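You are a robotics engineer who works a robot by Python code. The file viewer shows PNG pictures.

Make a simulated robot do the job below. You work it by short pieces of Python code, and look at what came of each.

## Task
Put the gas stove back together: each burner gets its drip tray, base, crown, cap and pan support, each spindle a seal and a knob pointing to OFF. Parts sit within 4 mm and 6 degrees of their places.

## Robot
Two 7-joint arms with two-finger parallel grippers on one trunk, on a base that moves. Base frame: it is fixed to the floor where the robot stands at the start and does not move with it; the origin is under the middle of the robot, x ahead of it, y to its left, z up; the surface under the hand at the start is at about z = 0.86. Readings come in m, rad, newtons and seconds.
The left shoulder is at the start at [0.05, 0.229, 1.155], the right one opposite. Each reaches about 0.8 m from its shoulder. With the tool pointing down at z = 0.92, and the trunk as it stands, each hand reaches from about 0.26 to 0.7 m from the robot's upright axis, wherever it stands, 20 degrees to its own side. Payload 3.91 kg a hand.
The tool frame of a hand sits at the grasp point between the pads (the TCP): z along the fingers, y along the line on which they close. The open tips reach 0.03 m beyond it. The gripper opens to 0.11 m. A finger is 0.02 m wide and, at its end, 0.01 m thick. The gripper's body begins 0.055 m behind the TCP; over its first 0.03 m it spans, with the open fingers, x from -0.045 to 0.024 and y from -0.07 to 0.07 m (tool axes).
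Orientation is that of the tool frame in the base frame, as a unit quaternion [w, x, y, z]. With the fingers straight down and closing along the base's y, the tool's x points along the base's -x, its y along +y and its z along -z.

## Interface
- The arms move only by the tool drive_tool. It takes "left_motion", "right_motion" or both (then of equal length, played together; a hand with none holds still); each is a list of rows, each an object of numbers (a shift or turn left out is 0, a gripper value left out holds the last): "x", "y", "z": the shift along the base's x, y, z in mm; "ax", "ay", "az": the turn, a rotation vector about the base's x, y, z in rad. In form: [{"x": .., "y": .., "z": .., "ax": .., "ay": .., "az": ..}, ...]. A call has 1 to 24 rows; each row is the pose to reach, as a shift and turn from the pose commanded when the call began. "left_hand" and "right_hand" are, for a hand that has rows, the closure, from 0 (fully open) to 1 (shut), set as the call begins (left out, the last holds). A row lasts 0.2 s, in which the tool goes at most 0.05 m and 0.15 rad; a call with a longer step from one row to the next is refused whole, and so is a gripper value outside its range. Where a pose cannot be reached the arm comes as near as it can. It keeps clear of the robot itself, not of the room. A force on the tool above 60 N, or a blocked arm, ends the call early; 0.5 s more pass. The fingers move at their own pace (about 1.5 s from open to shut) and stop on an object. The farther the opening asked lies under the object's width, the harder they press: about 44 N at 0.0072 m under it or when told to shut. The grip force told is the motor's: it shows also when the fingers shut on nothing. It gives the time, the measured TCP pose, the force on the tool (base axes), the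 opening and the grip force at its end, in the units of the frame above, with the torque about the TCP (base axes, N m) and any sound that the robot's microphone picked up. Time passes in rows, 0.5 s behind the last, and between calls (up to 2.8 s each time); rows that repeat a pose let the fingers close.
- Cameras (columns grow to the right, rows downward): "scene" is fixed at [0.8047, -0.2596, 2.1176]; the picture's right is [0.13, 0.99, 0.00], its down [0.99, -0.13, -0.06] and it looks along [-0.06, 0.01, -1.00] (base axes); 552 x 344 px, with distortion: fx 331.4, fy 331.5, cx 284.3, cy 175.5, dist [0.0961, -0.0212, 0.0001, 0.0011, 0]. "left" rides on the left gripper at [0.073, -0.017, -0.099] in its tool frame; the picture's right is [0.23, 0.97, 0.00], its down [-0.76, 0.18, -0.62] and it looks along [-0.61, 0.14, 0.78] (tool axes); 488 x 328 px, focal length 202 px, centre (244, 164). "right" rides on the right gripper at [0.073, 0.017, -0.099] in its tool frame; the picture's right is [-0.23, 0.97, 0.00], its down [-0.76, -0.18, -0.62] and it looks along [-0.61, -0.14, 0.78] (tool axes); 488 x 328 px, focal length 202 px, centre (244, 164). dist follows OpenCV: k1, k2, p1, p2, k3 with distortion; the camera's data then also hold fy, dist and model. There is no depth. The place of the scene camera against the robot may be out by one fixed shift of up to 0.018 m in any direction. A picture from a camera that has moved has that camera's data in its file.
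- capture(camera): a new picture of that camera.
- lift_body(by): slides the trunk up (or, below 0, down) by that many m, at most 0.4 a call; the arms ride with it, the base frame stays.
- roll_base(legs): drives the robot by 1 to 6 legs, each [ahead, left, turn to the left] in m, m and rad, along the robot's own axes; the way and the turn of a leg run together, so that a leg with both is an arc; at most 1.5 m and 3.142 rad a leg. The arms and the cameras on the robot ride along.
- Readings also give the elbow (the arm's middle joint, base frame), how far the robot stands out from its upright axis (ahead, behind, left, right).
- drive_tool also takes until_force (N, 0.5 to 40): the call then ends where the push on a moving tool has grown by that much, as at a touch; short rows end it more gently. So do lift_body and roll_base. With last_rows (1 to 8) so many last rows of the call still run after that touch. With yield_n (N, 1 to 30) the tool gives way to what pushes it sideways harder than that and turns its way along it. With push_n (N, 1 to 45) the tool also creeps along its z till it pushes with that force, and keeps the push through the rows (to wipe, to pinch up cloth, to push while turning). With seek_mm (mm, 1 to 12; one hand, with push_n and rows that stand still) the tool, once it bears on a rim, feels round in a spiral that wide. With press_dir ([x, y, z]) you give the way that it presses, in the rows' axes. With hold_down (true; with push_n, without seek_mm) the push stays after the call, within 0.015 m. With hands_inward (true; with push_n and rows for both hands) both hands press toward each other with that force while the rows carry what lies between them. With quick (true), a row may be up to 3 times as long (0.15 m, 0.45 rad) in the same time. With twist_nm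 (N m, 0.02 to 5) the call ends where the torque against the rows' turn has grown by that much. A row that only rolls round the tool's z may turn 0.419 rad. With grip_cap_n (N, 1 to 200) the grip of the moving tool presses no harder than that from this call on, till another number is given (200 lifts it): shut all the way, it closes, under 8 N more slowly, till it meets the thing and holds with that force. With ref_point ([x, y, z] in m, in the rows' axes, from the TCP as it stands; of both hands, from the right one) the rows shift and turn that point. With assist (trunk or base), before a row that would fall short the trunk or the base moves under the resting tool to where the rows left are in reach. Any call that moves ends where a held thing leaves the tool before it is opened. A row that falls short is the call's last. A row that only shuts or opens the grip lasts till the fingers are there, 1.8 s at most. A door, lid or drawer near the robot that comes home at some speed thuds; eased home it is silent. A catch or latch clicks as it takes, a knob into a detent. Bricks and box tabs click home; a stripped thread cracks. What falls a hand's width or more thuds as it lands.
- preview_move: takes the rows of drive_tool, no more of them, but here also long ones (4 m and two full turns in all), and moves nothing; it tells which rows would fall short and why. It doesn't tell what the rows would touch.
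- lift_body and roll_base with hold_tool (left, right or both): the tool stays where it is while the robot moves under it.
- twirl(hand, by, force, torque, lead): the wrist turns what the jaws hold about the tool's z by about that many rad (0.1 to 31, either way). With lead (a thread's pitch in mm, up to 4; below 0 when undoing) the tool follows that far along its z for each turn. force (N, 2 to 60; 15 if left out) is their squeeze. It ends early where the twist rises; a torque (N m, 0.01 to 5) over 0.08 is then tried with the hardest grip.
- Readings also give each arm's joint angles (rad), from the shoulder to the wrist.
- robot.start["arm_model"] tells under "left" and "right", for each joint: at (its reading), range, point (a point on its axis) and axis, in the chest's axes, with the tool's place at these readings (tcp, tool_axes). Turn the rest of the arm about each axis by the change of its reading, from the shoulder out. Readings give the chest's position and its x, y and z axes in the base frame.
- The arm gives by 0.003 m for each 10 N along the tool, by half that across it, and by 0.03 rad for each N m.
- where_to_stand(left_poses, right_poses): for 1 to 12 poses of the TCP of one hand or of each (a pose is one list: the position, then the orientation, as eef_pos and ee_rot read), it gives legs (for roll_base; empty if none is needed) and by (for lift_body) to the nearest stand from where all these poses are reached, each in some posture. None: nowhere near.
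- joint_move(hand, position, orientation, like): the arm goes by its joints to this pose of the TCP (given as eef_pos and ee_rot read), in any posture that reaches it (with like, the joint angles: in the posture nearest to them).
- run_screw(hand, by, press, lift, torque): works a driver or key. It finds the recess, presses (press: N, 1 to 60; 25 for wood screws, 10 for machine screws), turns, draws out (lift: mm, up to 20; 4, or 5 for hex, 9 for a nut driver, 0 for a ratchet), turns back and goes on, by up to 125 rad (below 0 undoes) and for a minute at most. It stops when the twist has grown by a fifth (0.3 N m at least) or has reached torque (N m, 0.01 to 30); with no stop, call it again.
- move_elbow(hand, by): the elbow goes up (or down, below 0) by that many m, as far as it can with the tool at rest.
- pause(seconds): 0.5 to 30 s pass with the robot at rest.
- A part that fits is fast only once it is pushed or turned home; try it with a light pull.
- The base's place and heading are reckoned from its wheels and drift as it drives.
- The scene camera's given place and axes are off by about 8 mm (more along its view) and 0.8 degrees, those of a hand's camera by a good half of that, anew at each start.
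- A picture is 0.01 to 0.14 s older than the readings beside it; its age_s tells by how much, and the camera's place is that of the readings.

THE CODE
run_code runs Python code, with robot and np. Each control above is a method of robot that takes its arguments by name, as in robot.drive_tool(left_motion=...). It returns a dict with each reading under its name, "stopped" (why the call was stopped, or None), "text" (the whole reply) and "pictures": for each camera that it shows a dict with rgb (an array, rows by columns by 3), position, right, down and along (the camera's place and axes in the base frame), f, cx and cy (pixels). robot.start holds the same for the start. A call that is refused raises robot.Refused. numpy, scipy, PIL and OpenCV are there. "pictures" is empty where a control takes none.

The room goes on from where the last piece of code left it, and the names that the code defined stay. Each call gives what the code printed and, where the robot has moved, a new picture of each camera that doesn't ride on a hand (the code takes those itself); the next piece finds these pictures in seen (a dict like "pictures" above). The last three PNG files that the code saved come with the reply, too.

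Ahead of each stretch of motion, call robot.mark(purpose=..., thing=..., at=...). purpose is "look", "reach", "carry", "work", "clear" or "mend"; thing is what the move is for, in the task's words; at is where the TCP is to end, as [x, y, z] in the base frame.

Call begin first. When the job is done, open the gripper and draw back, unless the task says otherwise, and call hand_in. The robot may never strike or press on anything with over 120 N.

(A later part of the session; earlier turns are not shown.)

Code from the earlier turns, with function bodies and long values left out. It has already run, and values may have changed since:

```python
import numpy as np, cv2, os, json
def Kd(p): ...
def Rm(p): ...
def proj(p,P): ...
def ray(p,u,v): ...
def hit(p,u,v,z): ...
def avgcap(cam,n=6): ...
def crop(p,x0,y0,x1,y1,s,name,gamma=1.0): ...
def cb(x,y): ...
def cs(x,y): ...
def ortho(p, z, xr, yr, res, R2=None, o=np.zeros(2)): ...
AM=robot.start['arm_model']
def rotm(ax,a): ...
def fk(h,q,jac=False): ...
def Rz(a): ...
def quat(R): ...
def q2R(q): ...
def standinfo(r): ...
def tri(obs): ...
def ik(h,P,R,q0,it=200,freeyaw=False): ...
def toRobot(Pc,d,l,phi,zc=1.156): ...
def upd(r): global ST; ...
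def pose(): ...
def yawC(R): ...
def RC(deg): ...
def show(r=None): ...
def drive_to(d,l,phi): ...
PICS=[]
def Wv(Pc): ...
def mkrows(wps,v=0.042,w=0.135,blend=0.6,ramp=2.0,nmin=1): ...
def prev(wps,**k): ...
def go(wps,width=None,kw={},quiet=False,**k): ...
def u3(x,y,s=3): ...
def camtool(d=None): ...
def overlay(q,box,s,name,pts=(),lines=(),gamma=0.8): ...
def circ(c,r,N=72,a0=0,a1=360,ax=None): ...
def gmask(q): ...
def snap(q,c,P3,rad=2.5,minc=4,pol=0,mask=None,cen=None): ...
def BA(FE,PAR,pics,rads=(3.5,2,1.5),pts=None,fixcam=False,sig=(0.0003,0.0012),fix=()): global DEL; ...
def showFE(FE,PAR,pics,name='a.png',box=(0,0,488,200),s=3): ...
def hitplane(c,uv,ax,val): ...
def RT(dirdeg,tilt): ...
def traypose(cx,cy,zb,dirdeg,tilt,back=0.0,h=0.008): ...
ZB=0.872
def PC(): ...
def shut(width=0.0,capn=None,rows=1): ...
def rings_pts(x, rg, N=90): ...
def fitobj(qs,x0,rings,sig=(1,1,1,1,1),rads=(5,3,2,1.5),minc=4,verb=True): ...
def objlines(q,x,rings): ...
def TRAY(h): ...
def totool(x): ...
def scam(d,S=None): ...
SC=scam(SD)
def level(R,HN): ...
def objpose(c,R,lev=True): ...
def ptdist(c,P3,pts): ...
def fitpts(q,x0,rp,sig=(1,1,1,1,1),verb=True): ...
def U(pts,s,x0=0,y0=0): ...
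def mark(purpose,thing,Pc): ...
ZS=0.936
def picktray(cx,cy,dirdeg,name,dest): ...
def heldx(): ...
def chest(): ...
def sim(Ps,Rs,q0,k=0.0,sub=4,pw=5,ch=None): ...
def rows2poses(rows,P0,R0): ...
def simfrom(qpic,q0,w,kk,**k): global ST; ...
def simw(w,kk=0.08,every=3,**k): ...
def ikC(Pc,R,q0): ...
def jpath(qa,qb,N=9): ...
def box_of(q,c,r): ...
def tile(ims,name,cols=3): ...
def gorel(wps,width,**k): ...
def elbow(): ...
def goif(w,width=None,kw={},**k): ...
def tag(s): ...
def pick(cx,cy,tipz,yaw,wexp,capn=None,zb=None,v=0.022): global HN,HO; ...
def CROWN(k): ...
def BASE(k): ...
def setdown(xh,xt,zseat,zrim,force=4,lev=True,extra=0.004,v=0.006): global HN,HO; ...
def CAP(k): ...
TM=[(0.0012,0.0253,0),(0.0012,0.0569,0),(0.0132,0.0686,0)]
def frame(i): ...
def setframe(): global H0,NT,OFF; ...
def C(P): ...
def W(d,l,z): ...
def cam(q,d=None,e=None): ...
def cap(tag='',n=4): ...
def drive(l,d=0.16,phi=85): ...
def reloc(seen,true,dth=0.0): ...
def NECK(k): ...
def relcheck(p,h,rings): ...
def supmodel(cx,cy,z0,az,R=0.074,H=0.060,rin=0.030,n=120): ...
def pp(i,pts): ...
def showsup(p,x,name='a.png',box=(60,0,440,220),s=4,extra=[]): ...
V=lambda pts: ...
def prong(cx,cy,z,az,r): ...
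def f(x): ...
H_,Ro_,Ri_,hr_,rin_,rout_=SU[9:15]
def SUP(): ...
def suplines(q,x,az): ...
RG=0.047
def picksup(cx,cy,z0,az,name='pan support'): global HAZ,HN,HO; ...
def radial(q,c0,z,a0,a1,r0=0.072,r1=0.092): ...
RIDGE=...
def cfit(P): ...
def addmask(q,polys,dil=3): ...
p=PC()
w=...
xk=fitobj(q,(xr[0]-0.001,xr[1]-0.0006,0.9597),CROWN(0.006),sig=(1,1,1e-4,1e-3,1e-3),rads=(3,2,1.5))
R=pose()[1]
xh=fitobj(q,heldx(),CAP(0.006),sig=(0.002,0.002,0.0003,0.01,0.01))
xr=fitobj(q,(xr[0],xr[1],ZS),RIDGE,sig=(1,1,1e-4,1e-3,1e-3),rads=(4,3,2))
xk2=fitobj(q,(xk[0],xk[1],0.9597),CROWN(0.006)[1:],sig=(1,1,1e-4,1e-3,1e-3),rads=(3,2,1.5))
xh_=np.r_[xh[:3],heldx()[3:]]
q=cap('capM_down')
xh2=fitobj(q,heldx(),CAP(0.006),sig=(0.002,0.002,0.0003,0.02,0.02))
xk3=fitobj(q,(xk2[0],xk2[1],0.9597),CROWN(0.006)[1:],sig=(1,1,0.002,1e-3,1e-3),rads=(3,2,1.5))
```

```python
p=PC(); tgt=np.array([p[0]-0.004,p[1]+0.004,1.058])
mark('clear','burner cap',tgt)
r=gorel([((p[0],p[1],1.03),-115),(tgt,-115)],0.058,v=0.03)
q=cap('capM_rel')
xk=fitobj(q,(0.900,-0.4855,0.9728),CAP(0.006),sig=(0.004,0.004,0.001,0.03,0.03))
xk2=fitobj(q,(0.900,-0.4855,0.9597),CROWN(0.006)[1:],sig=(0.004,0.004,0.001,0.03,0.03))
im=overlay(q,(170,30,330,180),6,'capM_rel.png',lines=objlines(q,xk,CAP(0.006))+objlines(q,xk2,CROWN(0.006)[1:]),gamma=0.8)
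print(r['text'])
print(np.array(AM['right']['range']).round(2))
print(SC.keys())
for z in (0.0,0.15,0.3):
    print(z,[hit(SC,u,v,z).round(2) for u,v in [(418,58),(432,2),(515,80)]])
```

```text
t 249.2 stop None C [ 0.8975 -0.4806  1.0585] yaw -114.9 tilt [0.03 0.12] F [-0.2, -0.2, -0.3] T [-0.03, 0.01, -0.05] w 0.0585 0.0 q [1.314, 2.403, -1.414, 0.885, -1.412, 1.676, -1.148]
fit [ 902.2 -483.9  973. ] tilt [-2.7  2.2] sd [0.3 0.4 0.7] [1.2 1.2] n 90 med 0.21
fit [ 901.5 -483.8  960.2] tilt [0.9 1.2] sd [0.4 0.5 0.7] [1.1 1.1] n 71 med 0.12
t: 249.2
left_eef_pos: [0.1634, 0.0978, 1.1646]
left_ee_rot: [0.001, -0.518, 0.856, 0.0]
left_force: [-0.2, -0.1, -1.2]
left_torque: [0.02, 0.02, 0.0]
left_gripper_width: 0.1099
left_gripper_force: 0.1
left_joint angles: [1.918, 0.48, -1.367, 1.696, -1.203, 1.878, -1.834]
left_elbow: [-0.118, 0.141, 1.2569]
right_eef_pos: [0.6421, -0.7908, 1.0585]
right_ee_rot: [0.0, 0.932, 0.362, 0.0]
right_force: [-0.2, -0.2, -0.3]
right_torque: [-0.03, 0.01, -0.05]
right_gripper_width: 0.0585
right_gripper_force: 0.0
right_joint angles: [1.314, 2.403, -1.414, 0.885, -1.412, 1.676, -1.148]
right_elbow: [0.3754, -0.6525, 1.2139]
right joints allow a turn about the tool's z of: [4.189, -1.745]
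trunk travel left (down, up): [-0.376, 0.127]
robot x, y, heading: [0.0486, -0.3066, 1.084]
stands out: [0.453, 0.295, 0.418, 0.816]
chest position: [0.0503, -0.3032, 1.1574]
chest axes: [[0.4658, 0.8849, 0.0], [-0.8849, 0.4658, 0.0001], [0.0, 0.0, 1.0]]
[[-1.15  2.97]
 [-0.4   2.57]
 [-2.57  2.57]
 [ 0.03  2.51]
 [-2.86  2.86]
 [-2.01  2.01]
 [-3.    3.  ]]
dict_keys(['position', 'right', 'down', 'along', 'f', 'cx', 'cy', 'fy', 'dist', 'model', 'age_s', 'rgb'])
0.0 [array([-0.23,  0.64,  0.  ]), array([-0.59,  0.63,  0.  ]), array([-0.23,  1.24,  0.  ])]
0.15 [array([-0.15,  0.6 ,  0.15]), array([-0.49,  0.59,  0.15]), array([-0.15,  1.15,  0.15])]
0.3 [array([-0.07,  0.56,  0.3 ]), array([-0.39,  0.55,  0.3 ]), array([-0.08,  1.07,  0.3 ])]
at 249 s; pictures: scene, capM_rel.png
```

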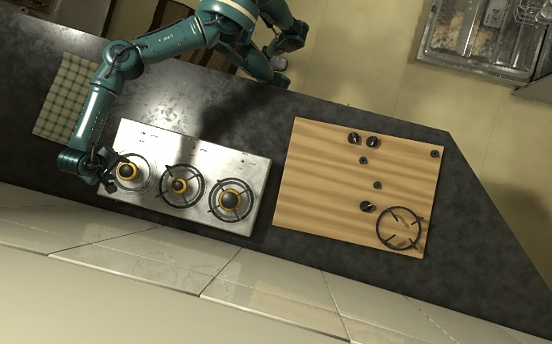

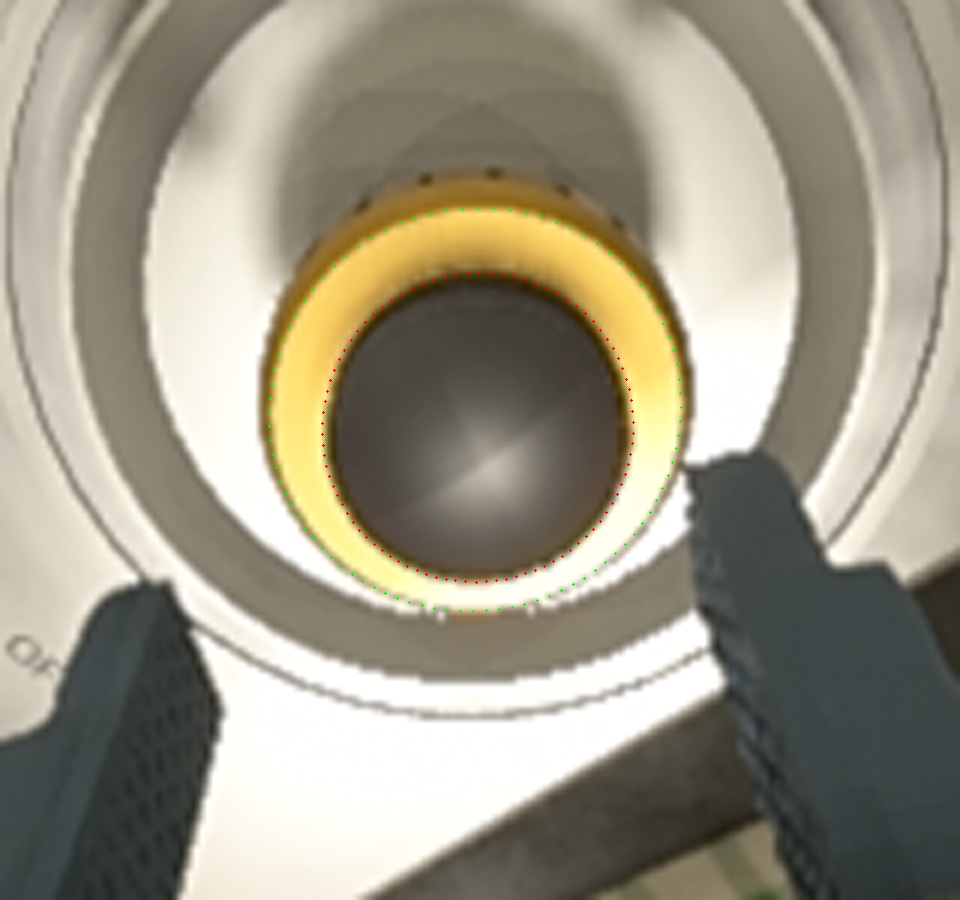

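```python
cs=(0.8515,0.4874); az=48.3-90
g=prong(cs[0],cs[1],ZB+H_+0.06,az+180,RG); print(g)
mark('reach','pan support',(g[0],g[1],0.9523))
r=drive(0.11,0.163)
w=[((0.86,0.15,1.06),-85),((g[0]+0.005,g[1]-0.04,1.02),az-3),(g,az)]
o=simw(w,every=3)
r=goif(w,width=0.024)
q=cap('sup3_pre')
print(SUP())
xs=fitobj(q,(cs[0],cs[1],ZB),SUP(),sig=(1,1,1e-4,1e-3,1e-3),rads=(8,5,3,2,1.5))
im=overlay(q,(0,0,488,328),2,'sup3_pre.png',lines=suplines(q,xs,az))
```

```text
[0.81640801 0.51866583 0.99330732]
base [0.157  0.1059] 85.43 None
t 251.6 stop None C [ 0.8939 -0.1074  1.0583] yaw -114.4 tilt [0.03 0.12] F [0.2, 0.6, -0.4] T [0.0, 0.0, 0.02] w 0.0585 0.0 q [1.314, 2.403, -1.415, 0.885, -1.414, 1.676, -1.148]
[[ 1.31  2.42 -1.41  0.95 -1.4   1.67 -1.12  0.59 -0.09  1.22  0.  ]
 [ 1.28  2.42 -1.36  1.29 -1.36  1.64 -0.98  0.6  -0.09  1.22  0.  ]
 [ 1.21  2.28 -1.26  1.47 -1.34  1.63 -0.9   0.63 -0.05  1.23  0.  ]
 [ 1.11  2.04 -1.12  1.48 -1.37  1.62 -0.88  0.67  0.01  1.22  0.  ]
 [ 1.04  1.69 -0.9   1.34 -1.54  1.72 -0.96  0.7   0.1   1.18  0.  ]
 [ 1.21  1.26 -0.84  1.01 -1.88  1.84 -1.19  0.69  0.22  1.13  0.  ]
 [ 1.27  1.13 -0.89  0.86 -1.94  1.79 -1.27  0.68  0.26  1.13  0.  ]]
rows 18 min elbow z 1.125 max err 0.0003 max dq 0.15
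rows 18 min elbow z 1.125 max err 0.0003 max dq 0.15
18 rows: every row is in reach
t 255.7 stop None C [0.8157 0.5206 0.9919] yaw -41.8 tilt [-0.1   0.03] F [-0.3, 0.4, 0.2] T [-0.03, -0.03, -0.05] w 0.0244 0.1 q [1.328, 1.134, -0.99, 0.834, -1.892, 1.768, -1.283]
[(0.006252857748316421, 0.07919680544539177, 0), (0.006252857748316421, 0.07318273332394165, 0)]
fit [846.  485.5 872. ] tilt [0. 0.] sd [0.2 0.2 0.1] [0.1 0.1] n 98 med 0.46
at 256 s; pictures: scene, sup3_pre.png
```

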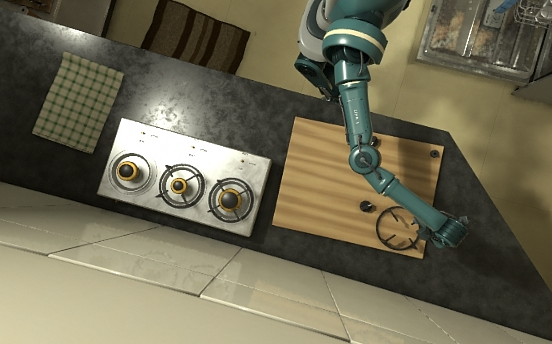

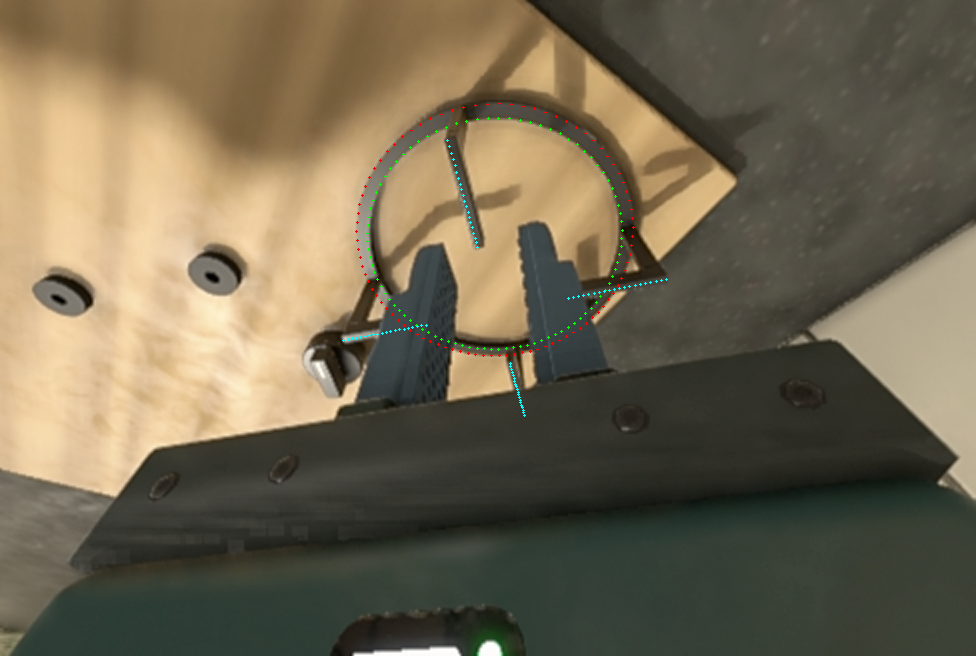

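```python
im=overlay(q,(150,35,350,200),5,'sup3_zoom.png',lines=suplines(q,xs,az),gamma=0.7)
SEALR=[(0.0055,0.014,0),(0.0055,0.0043,0)]
s_a=fitobj(q,(0.712,0.377,ZB),SEALR,sig=(1,1,1e-4,1e-3,1e-3),rads=(6,4,2,1.5))
s_b=fitobj(q,(0.638,0.304,ZB),SEALR,sig=(1,1,1e-4,1e-3,1e-3),rads=(6,4,2,1.5))
im=overlay(q,(5,110,195,210),5,'sup3_seals.png',lines=objlines(q,s_a,SEALR)+objlines(q,s_b,SEALR),gamma=0.7)
QS3=q
```

```text
fit [713.6 374.2 872. ] tilt [-0.  0.] sd [0.1 0.2 0.1] [0.1 0.1] n 175 med 0.14
fit [636.9 300.2 872. ] tilt [-0.  0.] sd [0.1 0.2 0.1] [0.1 0.1] n 176 med 0.23
at 256 s; pictures: sup3_zoom.png, sup3_seals.png
```

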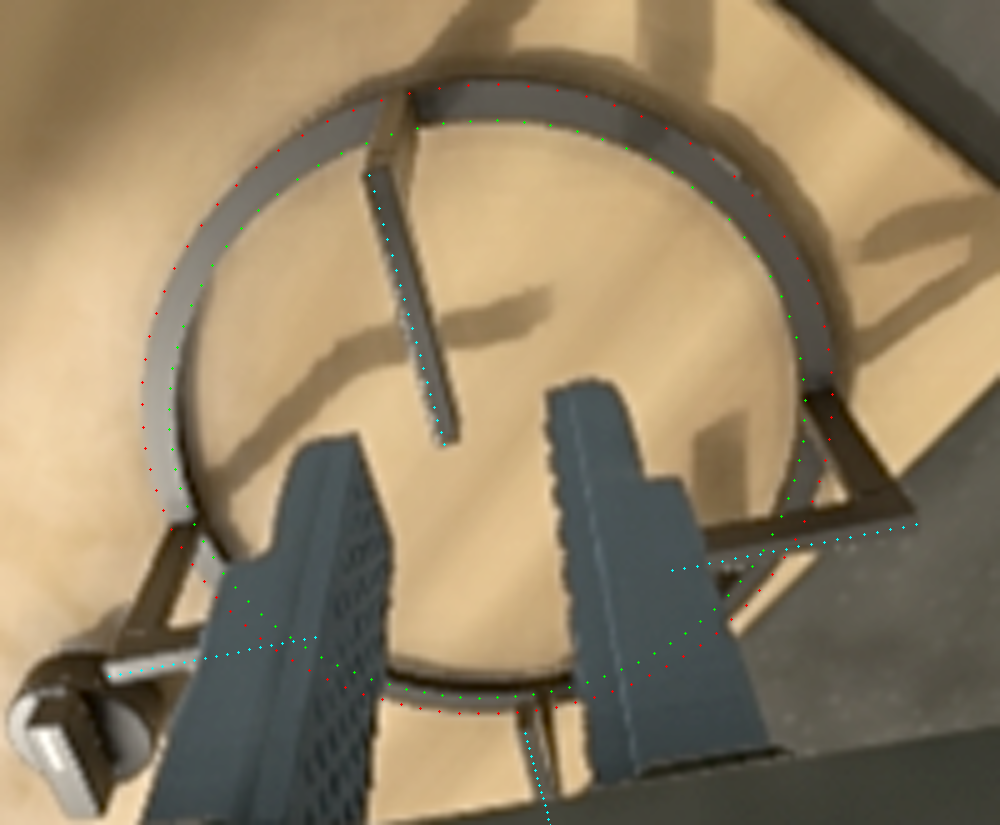

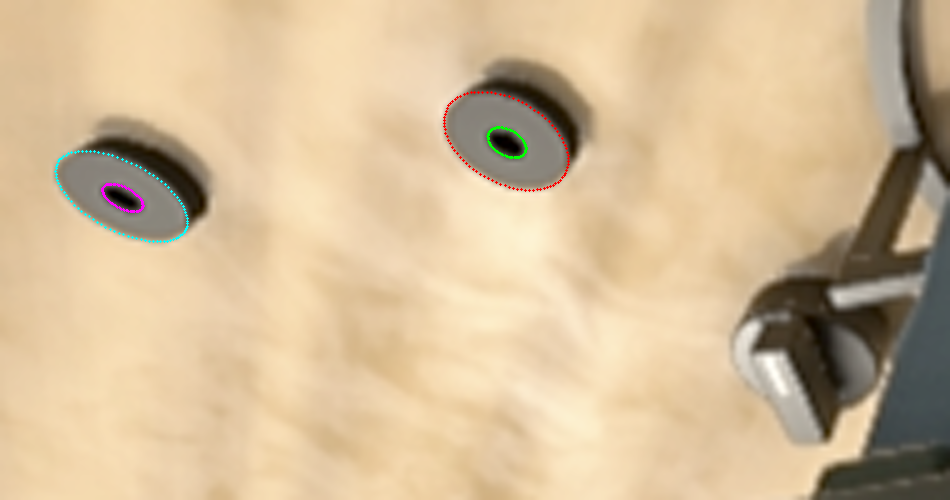

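```python
picksup(0.8463,0.4865,ZB,-41.7)
q=cap('sup3_grip')
xs=fitobj(q,heldx(),SUP(),sig=(0.003,0.003,0.001,0.02,0.02),rads=(5,3,2,1.5))
print(heldx())
im=overlay(q,(100,0,400,200),3,'sup3_grip.png',lines=suplines(q,xs,yawC(pose()[1])),gamma=0.7)
```

```text
rows 5 min elbow z 1.12 max err 0.0 max dq 0.03
[ 1.23  1.17 -1.03  0.91 -1.81  1.66 -1.23  0.68  0.25  1.12  0.  ]
5 rows: every row is in reach
t 257.3 stop None C [0.812  0.5159 0.9539] yaw -41.8 tilt [-0.1   0.03] F [0.5, 0.3, -1.0] T [0.0, 0.01, 0.0] w 0.0244 0.0 q [1.213, 1.166, -0.988, 0.899, -1.836, 1.681, -1.244]
t 258.1 stop None C [0.8119 0.5159 0.9541] yaw -41.6 tilt [0.25 0.08] F [-0.9, -0.7, -1.0] T [-0.05, 0.0, -0.04] w 0.0043 44.2 q [1.211, 1.169, -0.988, 0.909, -1.838, 1.677, -1.237]
fit [847.1 485.8 871.3] tilt [0.5 0.3] sd [0.2 0.3 0.4] [0.5 0.4] n 90 med 0.36
[ 0.84731381  0.48459348  0.87215982  0.         -0.        ]
at 258 s; pictures: scene, sup3_grip.png
```

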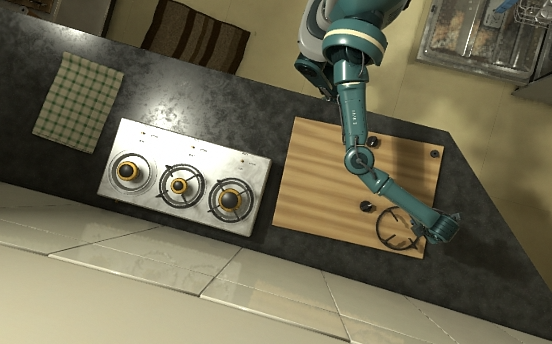

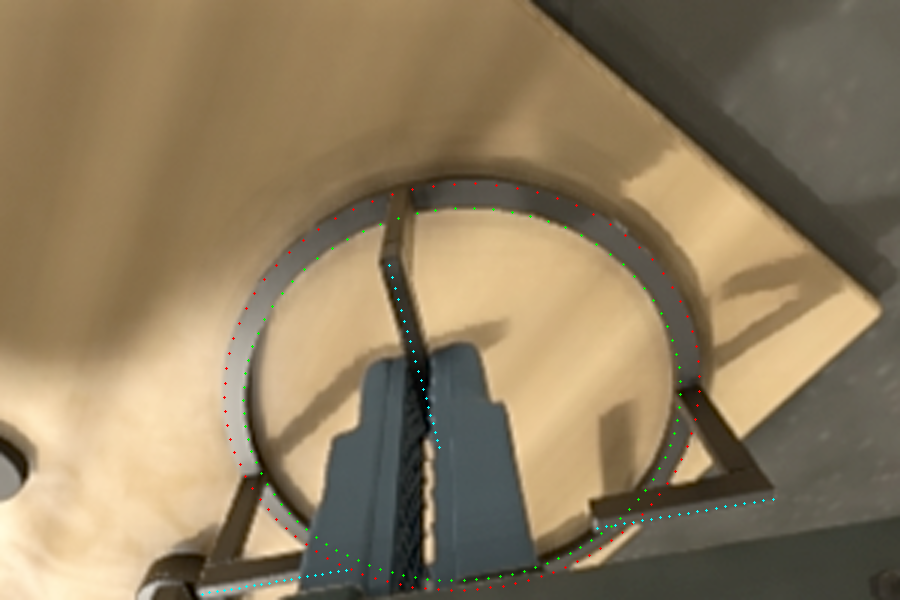

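```python
mark('carry','pan support',(0.869,-0.450,1.017))
p=PC()
w=[((p[0],p[1],1.01),-41.7),((0.83,0.42,1.075),-42.5),((0.85,0.15,1.11),-44),((0.864,-0.168,1.108),-45.7)]
o=simw(w,every=3)
r=goif(w)
r=drive(-0.17,0.163)
q=cap('sup3_over')
print(heldx())
xh=fitobj(q,heldx(),SUP(),sig=(0.003,0.003,0.002,0.04,0.04),rads=(6,4,3,2,1.5))
im=overlay(q,(100,0,400,220),3,'sup3_over.png',lines=suplines(q,xh,yawC(pose()[1]))+objlines(q,np.r_[0.9022,-0.484,ZS,0,0],RIDGE),gamma=0.7)
```

```text
[[ 1.23  1.18 -0.99  0.92 -1.84  1.7  -1.24  0.68  0.25  1.12  0.  ]
 [ 1.36  1.35 -0.97  1.08 -1.8   1.89 -1.23  0.69  0.2   1.15  0.  ]
 [ 1.34  1.68 -0.98  1.33 -1.64  1.93 -1.26  0.7   0.1   1.17  0.  ]
 [ 1.35  2.01 -1.05  1.46 -1.51  1.9  -1.41  0.67  0.01  1.19  0.  ]
 [ 1.36  2.28 -1.1   1.45 -1.47  1.89 -1.66  0.62 -0.06  1.2   0.  ]
 [ 1.36  2.45 -1.17  1.3  -1.48  1.87 -1.98  0.58 -0.1   1.21  0.  ]
 [ 1.33  2.5  -1.23  0.95 -1.52  1.84 -2.36  0.57 -0.1   1.22  0.  ]
 [ 1.3   2.46 -1.26  0.75 -1.53  1.82 -2.53  0.58 -0.1   1.22  0.  ]]
rows 21 min elbow z 1.121 max err 0.0002 max dq 0.15
rows 21 min elbow z 1.121 max err 0.0002 max dq 0.15
21 rows: every row is in reach
t 262.7 stop None C [ 0.8657 -0.1682  1.1081] yaw -45.6 tilt [-0.04  0.37] F [-0.5, -0.4, -2.6] T [0.09, 0.08, -0.03] w 0.0042 44.1 q [1.244, 2.47, -1.332, 0.738, -1.415, 1.778, -2.539]
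base [ 0.1624 -0.1661] 84.46 None
t 264.9 stop None C [ 0.8652 -0.4531  1.1085] yaw -46.6 tilt [-0.01  0.48] F [0.6, -0.3, -2.3] T [0.1, 0.05, 0.01] w 0.0042 43.6 q [1.244, 2.471, -1.332, 0.742, -1.415, 1.778, -2.536]
[ 0.8974811  -0.48676189  1.0261641   0.00728255  0.00458417]
fit [ 896.9 -485.9 1025.6] tilt [0.8 0.5] sd [0.2 0.2 0.4] [0.6 0.4] n 90 med 0.43
at 265 s; pictures: scene, sup3_over.png
```

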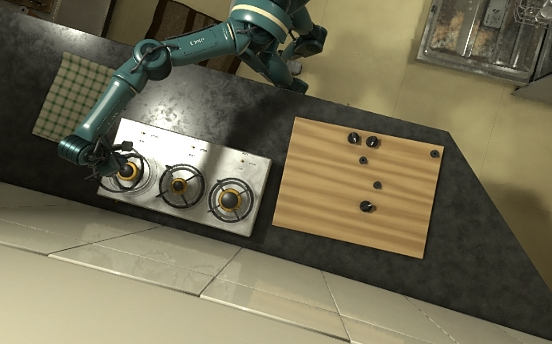

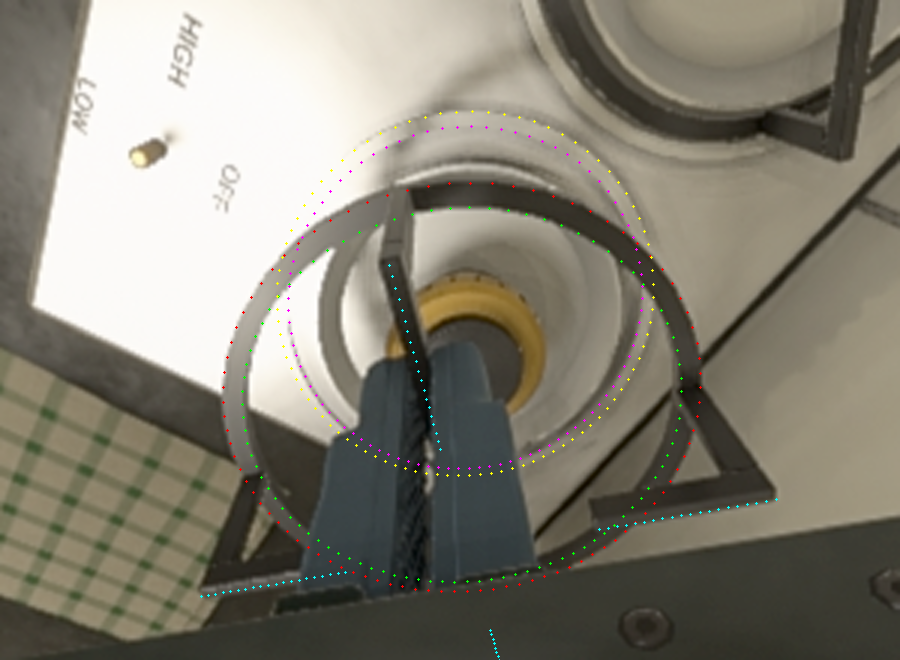

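```python
def masksup(q,x,az,th=7):
    if 'mask' not in q: q['mask']=gmask(q)
    M=np.zeros(q['rgb'].shape[:2],np.uint8); c=cam(q)
    for dz in (0,0.0063):
        for r_ in (0.0732,0.076,0.0792):
            cv2.polylines(M,[proj(c,rings_pts(x,(dz,r_,0))).round().astype(np.int32)],True,1,3)
    for j in range(4):
        L=np.array([prong(0,0,0,az+90*j,0.076),prong(0,0,H_,az+90*j,0.076),prong(0,0,H_,az+90*j,rin_)])+x[:3]
        cv2.polylines(M,[proj(c,L).round().astype(np.int32)],False,1,th+3)
    q['mask']=q['mask']|(M>0)
masksup(q,xh,yawC(pose()[1]))
xk=fitobj(q,(0.9015,-0.485,0.9597),CROWN(0.006)[1:]+[(0.0233,0.0228,0)],sig=(1,1,1e-4,1e-3,1e-3),rads=(4,3,2,1.5))
xr=fitobj(q,(xk[0]+0.001,xk[1]+0.0007,ZS),RIDGE,sig=(1,1,1e-4,1e-3,1e-3),rads=(3,2))
xt=fitobj(q,(xk[0],xk[1],0.9268),TM[1:],sig=(1,1,1e-3,1e-3,1e-3),rads=(3,2))
im=overlay(q,(170,20,340,170),6,'sup3_over2.png',lines=objlines(q,xk,CROWN(0.006)[1:]+[(0.0233,0.0228,0)])+objlines(q,xr,RIDGE),gamma=1.2)
QSP1a=q
```

```text
fit [ 902.3 -482.5  959.7] tilt [ 0. -0.] sd [0.3 0.3 0.1] [0.1 0.1] n 71 med 0.68
fit [ 901.7 -484.1  936. ] tilt [-0.  0.] sd [0.3 0.2 0.1] [0.1 0.1] n 72 med 0.27
fit [ 903.8 -483.5  927.9] tilt [-0. -0.] sd [0.4 0.4 0.9] [0.1 0.1] n 63 med 0.79
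at 265 s; pictures: sup3_over2.png
```

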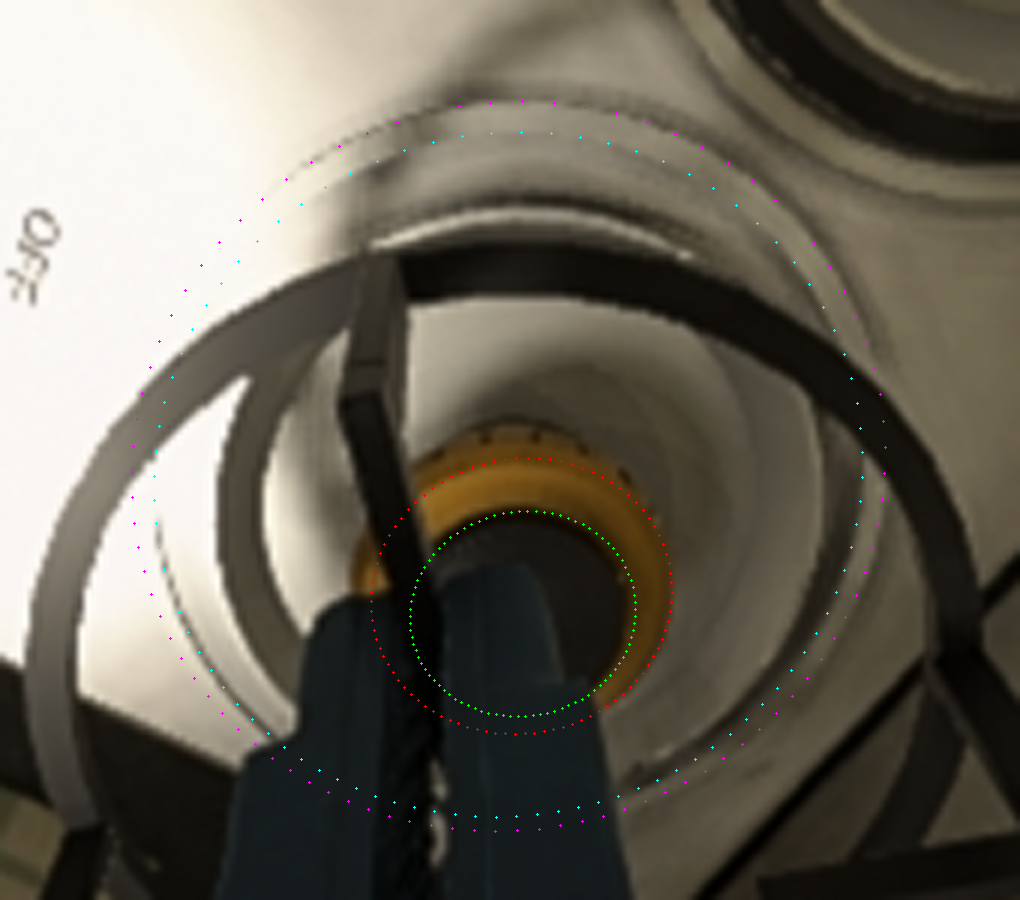

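```python
HO,HN=totool(np.r_[xh[:3],heldx()[3:]]); R=RC(-45.7)
w=[objpose((xr[0],xr[1],1.0),R,True),objpose((xr[0],xr[1],0.958),R,True)]
r=goif(w,v=0.025)
q=cap('sup3_hover')
print(heldx())
xh=fitobj(q,heldx(),SUP(),sig=(0.002,0.002,0.0005,0.01,0.01),rads=(3,2,1.5))
masksup(q,xh,yawC(pose()[1]))
xr2=fitobj(q,(xr[0],xr[1],ZS),RIDGE,sig=(1,1,1e-4,1e-3,1e-3),rads=(3,2))
im=overlay(q,(155,0,355,200),5,'sup3_hover.png',lines=objlines(q,xh,SUP())+objlines(q,xr2,RIDGE),gamma=1.0)
QSP1b=q
```

```text
rows 5 min elbow z 1.201 max err 0.0001 max dq 0.05
5 rows: every row is in reach
t 266.6 stop None C [ 0.8688 -0.4505  1.041 ] yaw -45.6 tilt [ 0.54 -0.22] F [-0.7, 0.0, -2.3] T [0.08, 0.07, 0.01] w 0.0042 43.9 q [1.388, 2.499, -1.459, 0.871, -1.463, 1.656, -2.487]
[ 0.90185975 -0.48363702  0.95876903 -0.0049782  -0.00511305]
fit [ 901.9 -484.   958.9] tilt [-0.1 -0.1] sd [0.2 0.2 0.3] [0.4 0.4] n 85 med 0.4
fit [ 901.6 -484.5  936. ] tilt [ 0. -0.] sd [0.4 0.2 0.1] [0.1 0.1] n 49 med 0.27
at 267 s; pictures: scene, sup3_hover.png
```

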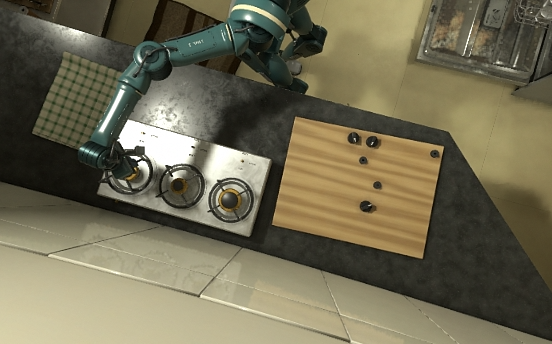

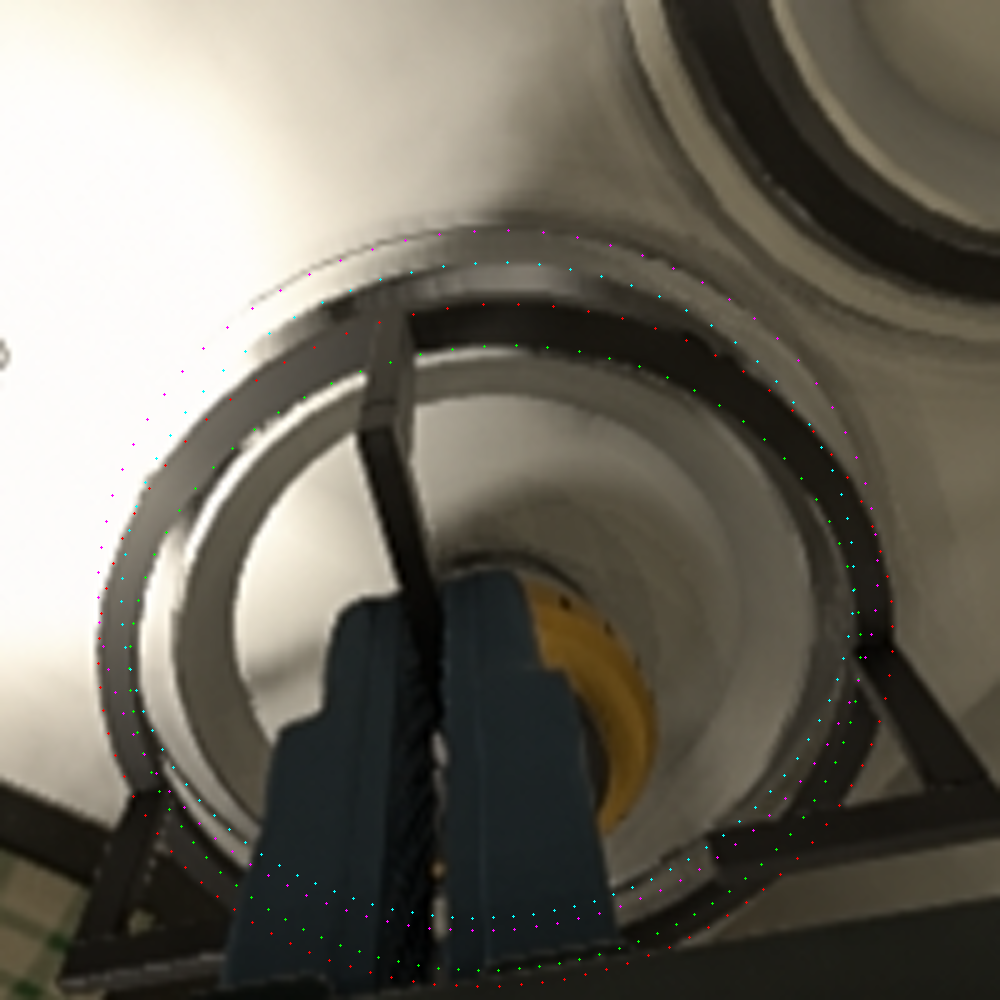

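```python
h=setdown(xh,(0.9017,-0.4843),0.9352,0.939)
q=cap('sup3_down')
xh2=fitobj(q,heldx(),SUP(),sig=(0.002,0.002,0.0005,0.01,0.01),rads=(3,2,1.5))
masksup(q,xh2,yawC(pose()[1]),th=7)
xr3=fitobj(q,(xr2[0],xr2[1],ZS),RIDGE[1:],sig=(1,1,1e-4,1e-3,1e-3),rads=(3,2))
im=overlay(q,(155,30,355,210),5,'sup3_down.png',gamma=0.8)
```

```text
t 268.6 stop stopped in row 7 (right hand): the force on the tool changed by as much as was asked; the commanded pose now lies on the row's line, as far along as the tool got C [ 0.8679 -0.4529  1.0174] yaw -45.4 tilt [ 0.34 -0.06] F [-0.3, -0.5, -2.1] T [0.1, 0.1, 0.01] w 0.0042 44.7 q [1.431, 2.503, -1.506, 0.881, -1.475, 1.621, -2.485]
part at [ 900.7 -486.1  935.1] seat 935.2 tilt [0.  0.1]
fit [ 900.6 -486.1  935.4] tilt [ 0.2 -0.1] sd [0.2 0.2 0.3] [0.4 0.3] n 92 med 0.38
fit [ 900.8 -484.8  936. ] tilt [0. 0.] sd [0.4 0.2 0.1] [0.1 0.1] n 30 med 0.24
at 269 s; pictures: scene, sup3_down.png
```

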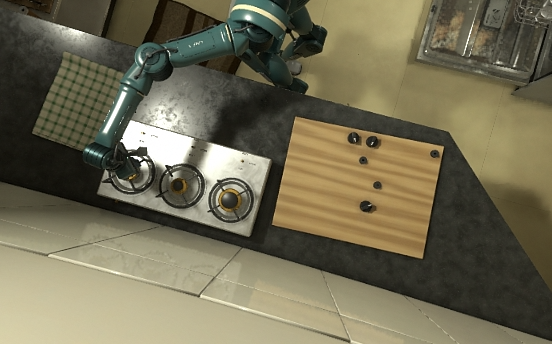

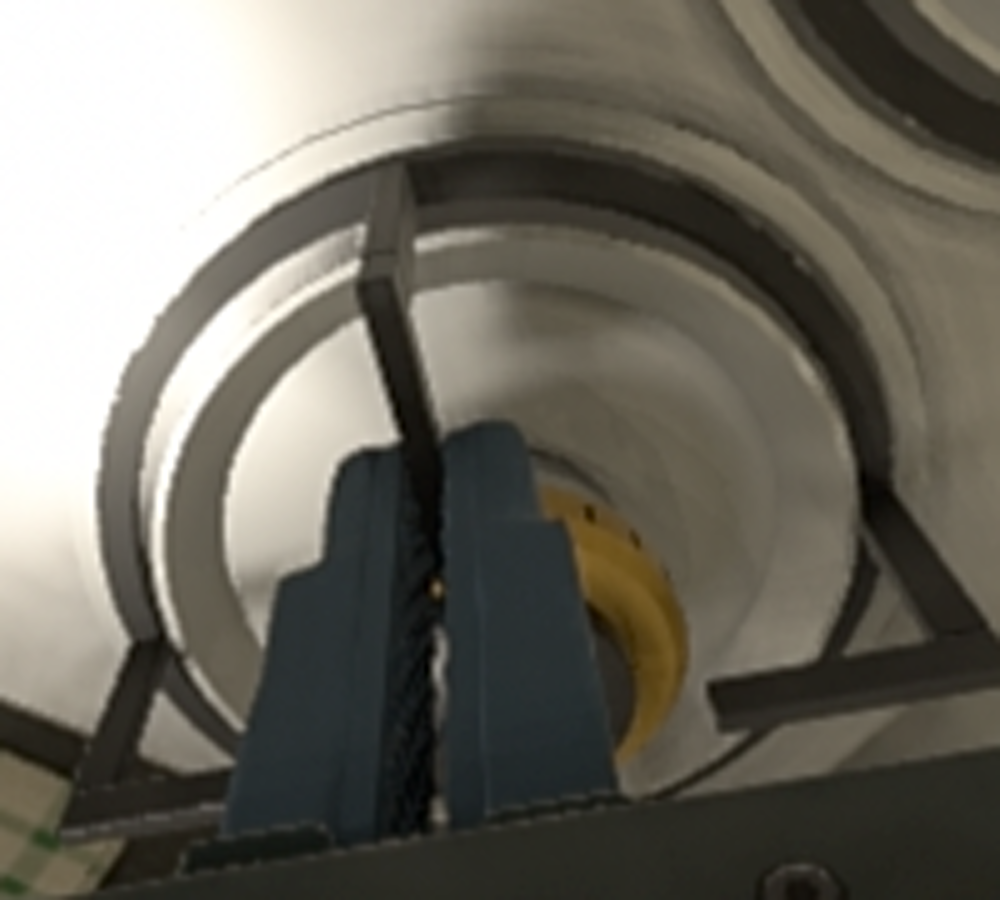

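```python
tgt=PC()+np.array([-0.004,0.005,0.045])
mark('clear','pan support',tgt)
r=gorel([(tgt,-46)],0.024,v=0.03)
q=cap('Msup_rel',n=12)
xs=fitobj(q,(0.9007,-0.4855,0.9352),SUP(),sig=(0.003,0.003,0.001,0.02,0.02),rads=(3,2,1.5))
im=overlay(q,(0,0,488,328),2,'Msup_rel.png',lines=suplines(q,xs,-45.5),gamma=0.9)
u=proj(cam(q),np.array([0.7605,-0.483,0.948])); print(u)
im=overlay(q,(u[0]-22,u[1]-22,u[0]+22,u[1]+22),20,'s1_zoom.png',gamma=1.3)
QSP1c=q
print([k for k in PICS])
```

```text
80.89296518],
       [32.17966996, 33.55815364, 34.25163616, ..., 80.77421173, 80.99959527, 81.78607101],
       ...,
       [75.7141044 , 74.49976813, 75.17996156, ..., 29.9995849 , 29.99994382, 29.99999986],
       [75.89302164, 75.19118077, 75.83392375, ..., 29.91606139, 29.98864014, 29.99997184],
       [75.98831996, 75.82105481, 75.48857716, ..., 29.29757543, 29.90493717, 29.99976436]])]}, {'position': array([ 0.6141, -0.6789,  1.1164]), 'right': array([0.9885, 0.151 , 0.002 ]), 'down': array([ 0.1165, -0.771 ,  0.6261]), 'along': array([ 0.0962, -0.6187, -0.7797]), 'f': 201.7, 'cx': 244.0, 'cy': 164.0, 'age_s': 0.048, 'rgb': array([[[ 34,  32,  25],
        [ 34,  31,  26],
        [ 34,  32,  26],
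        ...,
        [ 24,  22,  18],
        [ 24,  22,  17],
        [ 25,  23,  18]],

       [[ 35,  33,  26],
        [ 35,  33,  26],
        [ 35,  33,  26],
        ...,
        [ 24,  22,  17],
        [ 24,  22,  18],
        [ 25,  23,  18]],

       [[ 36,  33,  27],
        [ 36,  34,  28],
        [ 36,  34,  28],
        ...,
        [ 24,  22,  18],
        [ 24,  22,  18],
        [ 25,  23,  18]],

       ...,

       [[104,  92,  71],
        [102,  91,  70],
        [101,  90,  70],
        ...,
        [ 32,  36,  29],
        [ 31,  36,  28],
        [ 31,  37,  29]],

       [[103,  92,  71],
        [102,  92,  70],
        [102,  91,  70],
        ...,
        [ 32,  36,  29],
        [ 31,  36,  29],
        [ 31,  36,  29]],

       [[102,  92,  70],
        [102,  91,  70],
        [102,  92,  71],
        ...,
        [ 31,  36,  29],
        [ 31,  36,  29],
        [ 30,  36,  29]]], dtype=uint8), 'P': array([ 0.6254, -0.7538,  1.0174]), 'R': array([[-0.37331531,  0.92769653,  0.00385072],
       [ 0.92768454,  0.3733313 , -0.00501373],
       [-0.00608882,  0.00170055, -0.99998002]]), 'tag': 'sup3_down', 'w': 0.0042, 'base': [0.0845, -0.218, 1.079], 'nom': (array([ 0.6141, -0.6789,  1.1164]), array([[ 0.9885,  0.151 ,  0.002 ],
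       [ 0.1165, -0.771 ,  0.6261],
       [ 0.0962, -0.6187, -0.7797]])), 'fr': 8, 'mask': array([[False, False, False, ..., False, False, False],
       [False, False, False, ..., False, False, False],
       [False, False, False, ..., False, False, False],
       ...,
       [ True,  True,  True, ...,  True,  True,  True],
       [ True,  True,  True, ...,  True,  True,  True],
       [ True,  True,  True, ...,  True,  True,  True]]), 'f32': [array([[ 34.10724237,  34.107478  ,  34.20233321, ...,  24.00026387,  24.10671464,  24.8930215 ],
       [ 35.00029209,  35.00052773,  35.01203875, ...,  24.00026366,  24.10665832,  24.89255022],
       [ 36.01138801,  36.09511921,  36.10627131, ...,  24.00017953,  24.08396677,  24.7026602 ],
       ...,
       [103.59476724, 102.1068375 , 101.36972081, ...,  31.89307774,  31.20195686,  31.10671464],
       [102.89275777, 102.09506269, 101.79723383, ...,  31.79775126,  31.08417425,  30.90520104],
       [102.09576967, 102.01068117, 101.69983256, ...,  31.09553417,  30.91611771,  30.20254083]]), array([[32.01170827, 31.40502528, 32.10724216, ..., 22.0002638 , 22.10671464, 22.8930215 ],
       [32.89357739, 32.9049654 , 33.00017946, ..., 22.00020748, 22.10668641, 22.89278586],
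       [33.20245629, 33.90428658, 33.99932111, ..., 21.98861199, 22.09506283, 22.79745924],
       ...,
       [91.89255022, 91.01162351, 90.29790543, ..., 36.08423049, 36.1068941 , 36.79777935],
       [91.97693195, 91.72537992, 91.15584877, ..., 36.00023571, 36.0114161 , 36.09529853],
       [91.90464508, 91.28548051, 91.62775331, ..., 36.00000007, 36.00002816, 36.00023564]]), array([[25.2028047 , 25.90520111, 26.00032004, ..., 17.82094225, 17.28621551, 17.90467338],
       [26.02309621, 26.19091711, 26.21378812, ..., 17.3581153 , 17.83203838, 17.98814057],
       [27.0955624 , 27.79798697, 27.89289828, ..., 17.72550327, 17.88133095, 17.89320096],
       ...,
       [70.89255029, 70.10695007, 70.10730857, ..., 28.88198168, 28.28589553, 28.80937484],
       [70.79775119, 70.10712966, 70.26329869, ..., 28.90488093, 28.91582561, 28.98837635],
       [70.09576974, 70.10653539, 70.72407887, ..., 28.98861206, 28.99976429, 28.99997184]])]}, {'position': array([ 0.6151, -0.6717,  1.1612]), 'right': array([ 0.9906,  0.137 , -0.0026]), 'down': array([ 0.1092, -0.7781,  0.6186]), 'along': array([ 0.0828, -0.6131, -0.7857]), 'f': 201.7, 'cx': 244.0, 'cy': 164.0, 'age_s': 0.02, 'rgb': array([[[ 41,  38,  30],
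        [ 41,  39,  31],
        [ 41,  39,  31],
        ...,
        [118, 108,  88],
        [116, 106,  87],
        [112, 104,  84]],

       [[ 40,  38,  30],
        [ 41,  38,  31],
        [ 41,  39,  31],
        ...,
        [116, 107,  87],
        [115, 106,  87],
        [109, 100,  82]],

       [[ 41,  38,  31],
        [ 41,  39,  31],
        [ 41,  39,  32],
        ...,
        [113, 105,  85],
        [110, 101,  83],
        [106,  98,  80]],

       ...,

       [[112, 101,  80],
        [112, 101,  80],
        [111, 101,  80],
        ...,
        [ 35,  40,  31],
        [ 36,  40,  31],
        [ 35,  40,  31]],

       [[112, 101,  80],
        [112, 101,  80],
        [112, 101,  80],
        ...,
        [ 36,  40,  31],
        [ 36,  40,  31],
        [ 36,  40,  31]],

       [[112, 101,  80],
        [112, 101,  80],
        [111, 101,  80],
        ...,
        [ 36,  40,  31],
        [ 36,  40,  31],
        [ 35,  40,  31]]], dtype=uint8), 'P': array([ 0.6254, -0.7457,  1.063 ]), 'R': array([[-0.35730928,  0.93397836, -0.00380819],
       [ 0.93396637,  0.35732527,  0.0050476 ],
       [ 0.00607511, -0.00175317, -0.99998001]]), 'tag': 'Msup_rel', 'w': 0.0244, 'base': [0.0845, -0.218, 1.079], 'nom': (array([ 0.6151, -0.6717,  1.1612]), array([[ 0.9906,  0.137 , -0.0026],
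       [ 0.1092, -0.7781,  0.6186],
       [ 0.0828, -0.6131, -0.7857]])), 'fr': 8, 'mask': array([[False, False, False, ..., False, False, False],
       [False, False, False, ..., False, False, False],
       [False, False, False, ..., False, False, False],
       ...,
       [ True,  True,  True, ...,  True,  True,  True],
       [ True,  True,  True, ...,  True,  True,  True],
       [ True,  True,  True, ...,  True,  True,  True]]), 'f32': [array([[ 40.90470153,  40.98837642,  40.90467338, ..., 117.68884123, 115.64440095, 112.12951889],
       [ 40.29781107,  40.91608955,  40.99958497, ..., 115.86809616, 114.11881316, 109.59646984],
       [ 41.0004995 ,  41.00052759,  41.09550622, ..., 112.74730852, 110.0729832 , 106.73776383],
       ...,
       [112.00005618, 111.91647642, 111.38098568, ...,  35.27417669,  35.83203838,  35.29713225],
       [111.99994375, 111.97725206, 111.80859376, ...,  35.80926242,  35.9656565 ,  35.80961062],
       [111.99976429, 111.90443781, 111.10385883, ...,  35.89281388,  35.90438142,  35.2022769 ]]), array([[ 38.09559049,  38.80934675,  38.98811248, ..., 107.79673433, 105.94203263, 103.83170789],
       [ 38.02327553,  38.27462008,  38.9157976 , ..., 106.84548901, 105.05762249, 100.77567876],
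       [ 38.19115275,  38.82099863,  38.99979245, ..., 104.46153627, 101.2634289 ,  98.53595813],
       ...,
       [101.01162365, 101.08399479, 101.02289854, ...,  40.        ,  40.        ,  40.        ],
       [101.00002816, 101.00038694, 101.07214587, ...,  40.        ,  40.        ,  40.        ],
       [101.        , 100.99979252, 100.91394073, ...,  40.        ,  40.        ,  40.        ]]), array([[30.10721421, 30.89334168, 30.99973627, ..., 87.80794295, 86.75140761, 84.12951889],
       [30.20256892, 30.9162971 , 31.09509099, ..., 86.95261868, 86.11902071, 82.48925577],
       [31.01185936, 31.17929346, 31.80937484, ..., 84.85396698, 83.07271934, 80.53525108],
       ...,
       [80.00002816, 80.00047134, 80.10718535, ..., 30.99973627, 31.00002816, 31.00023564],
       [80.        , 80.00047134, 80.1904843 , ..., 30.99973613, 31.        , 31.        ],
       [80.        , 80.00029202, 80.11645333, ..., 30.99973613, 31.        , 31.        ]])]}]
at 271 s; pictures: scene, Msup_rel.png, s1_zoom.png
```

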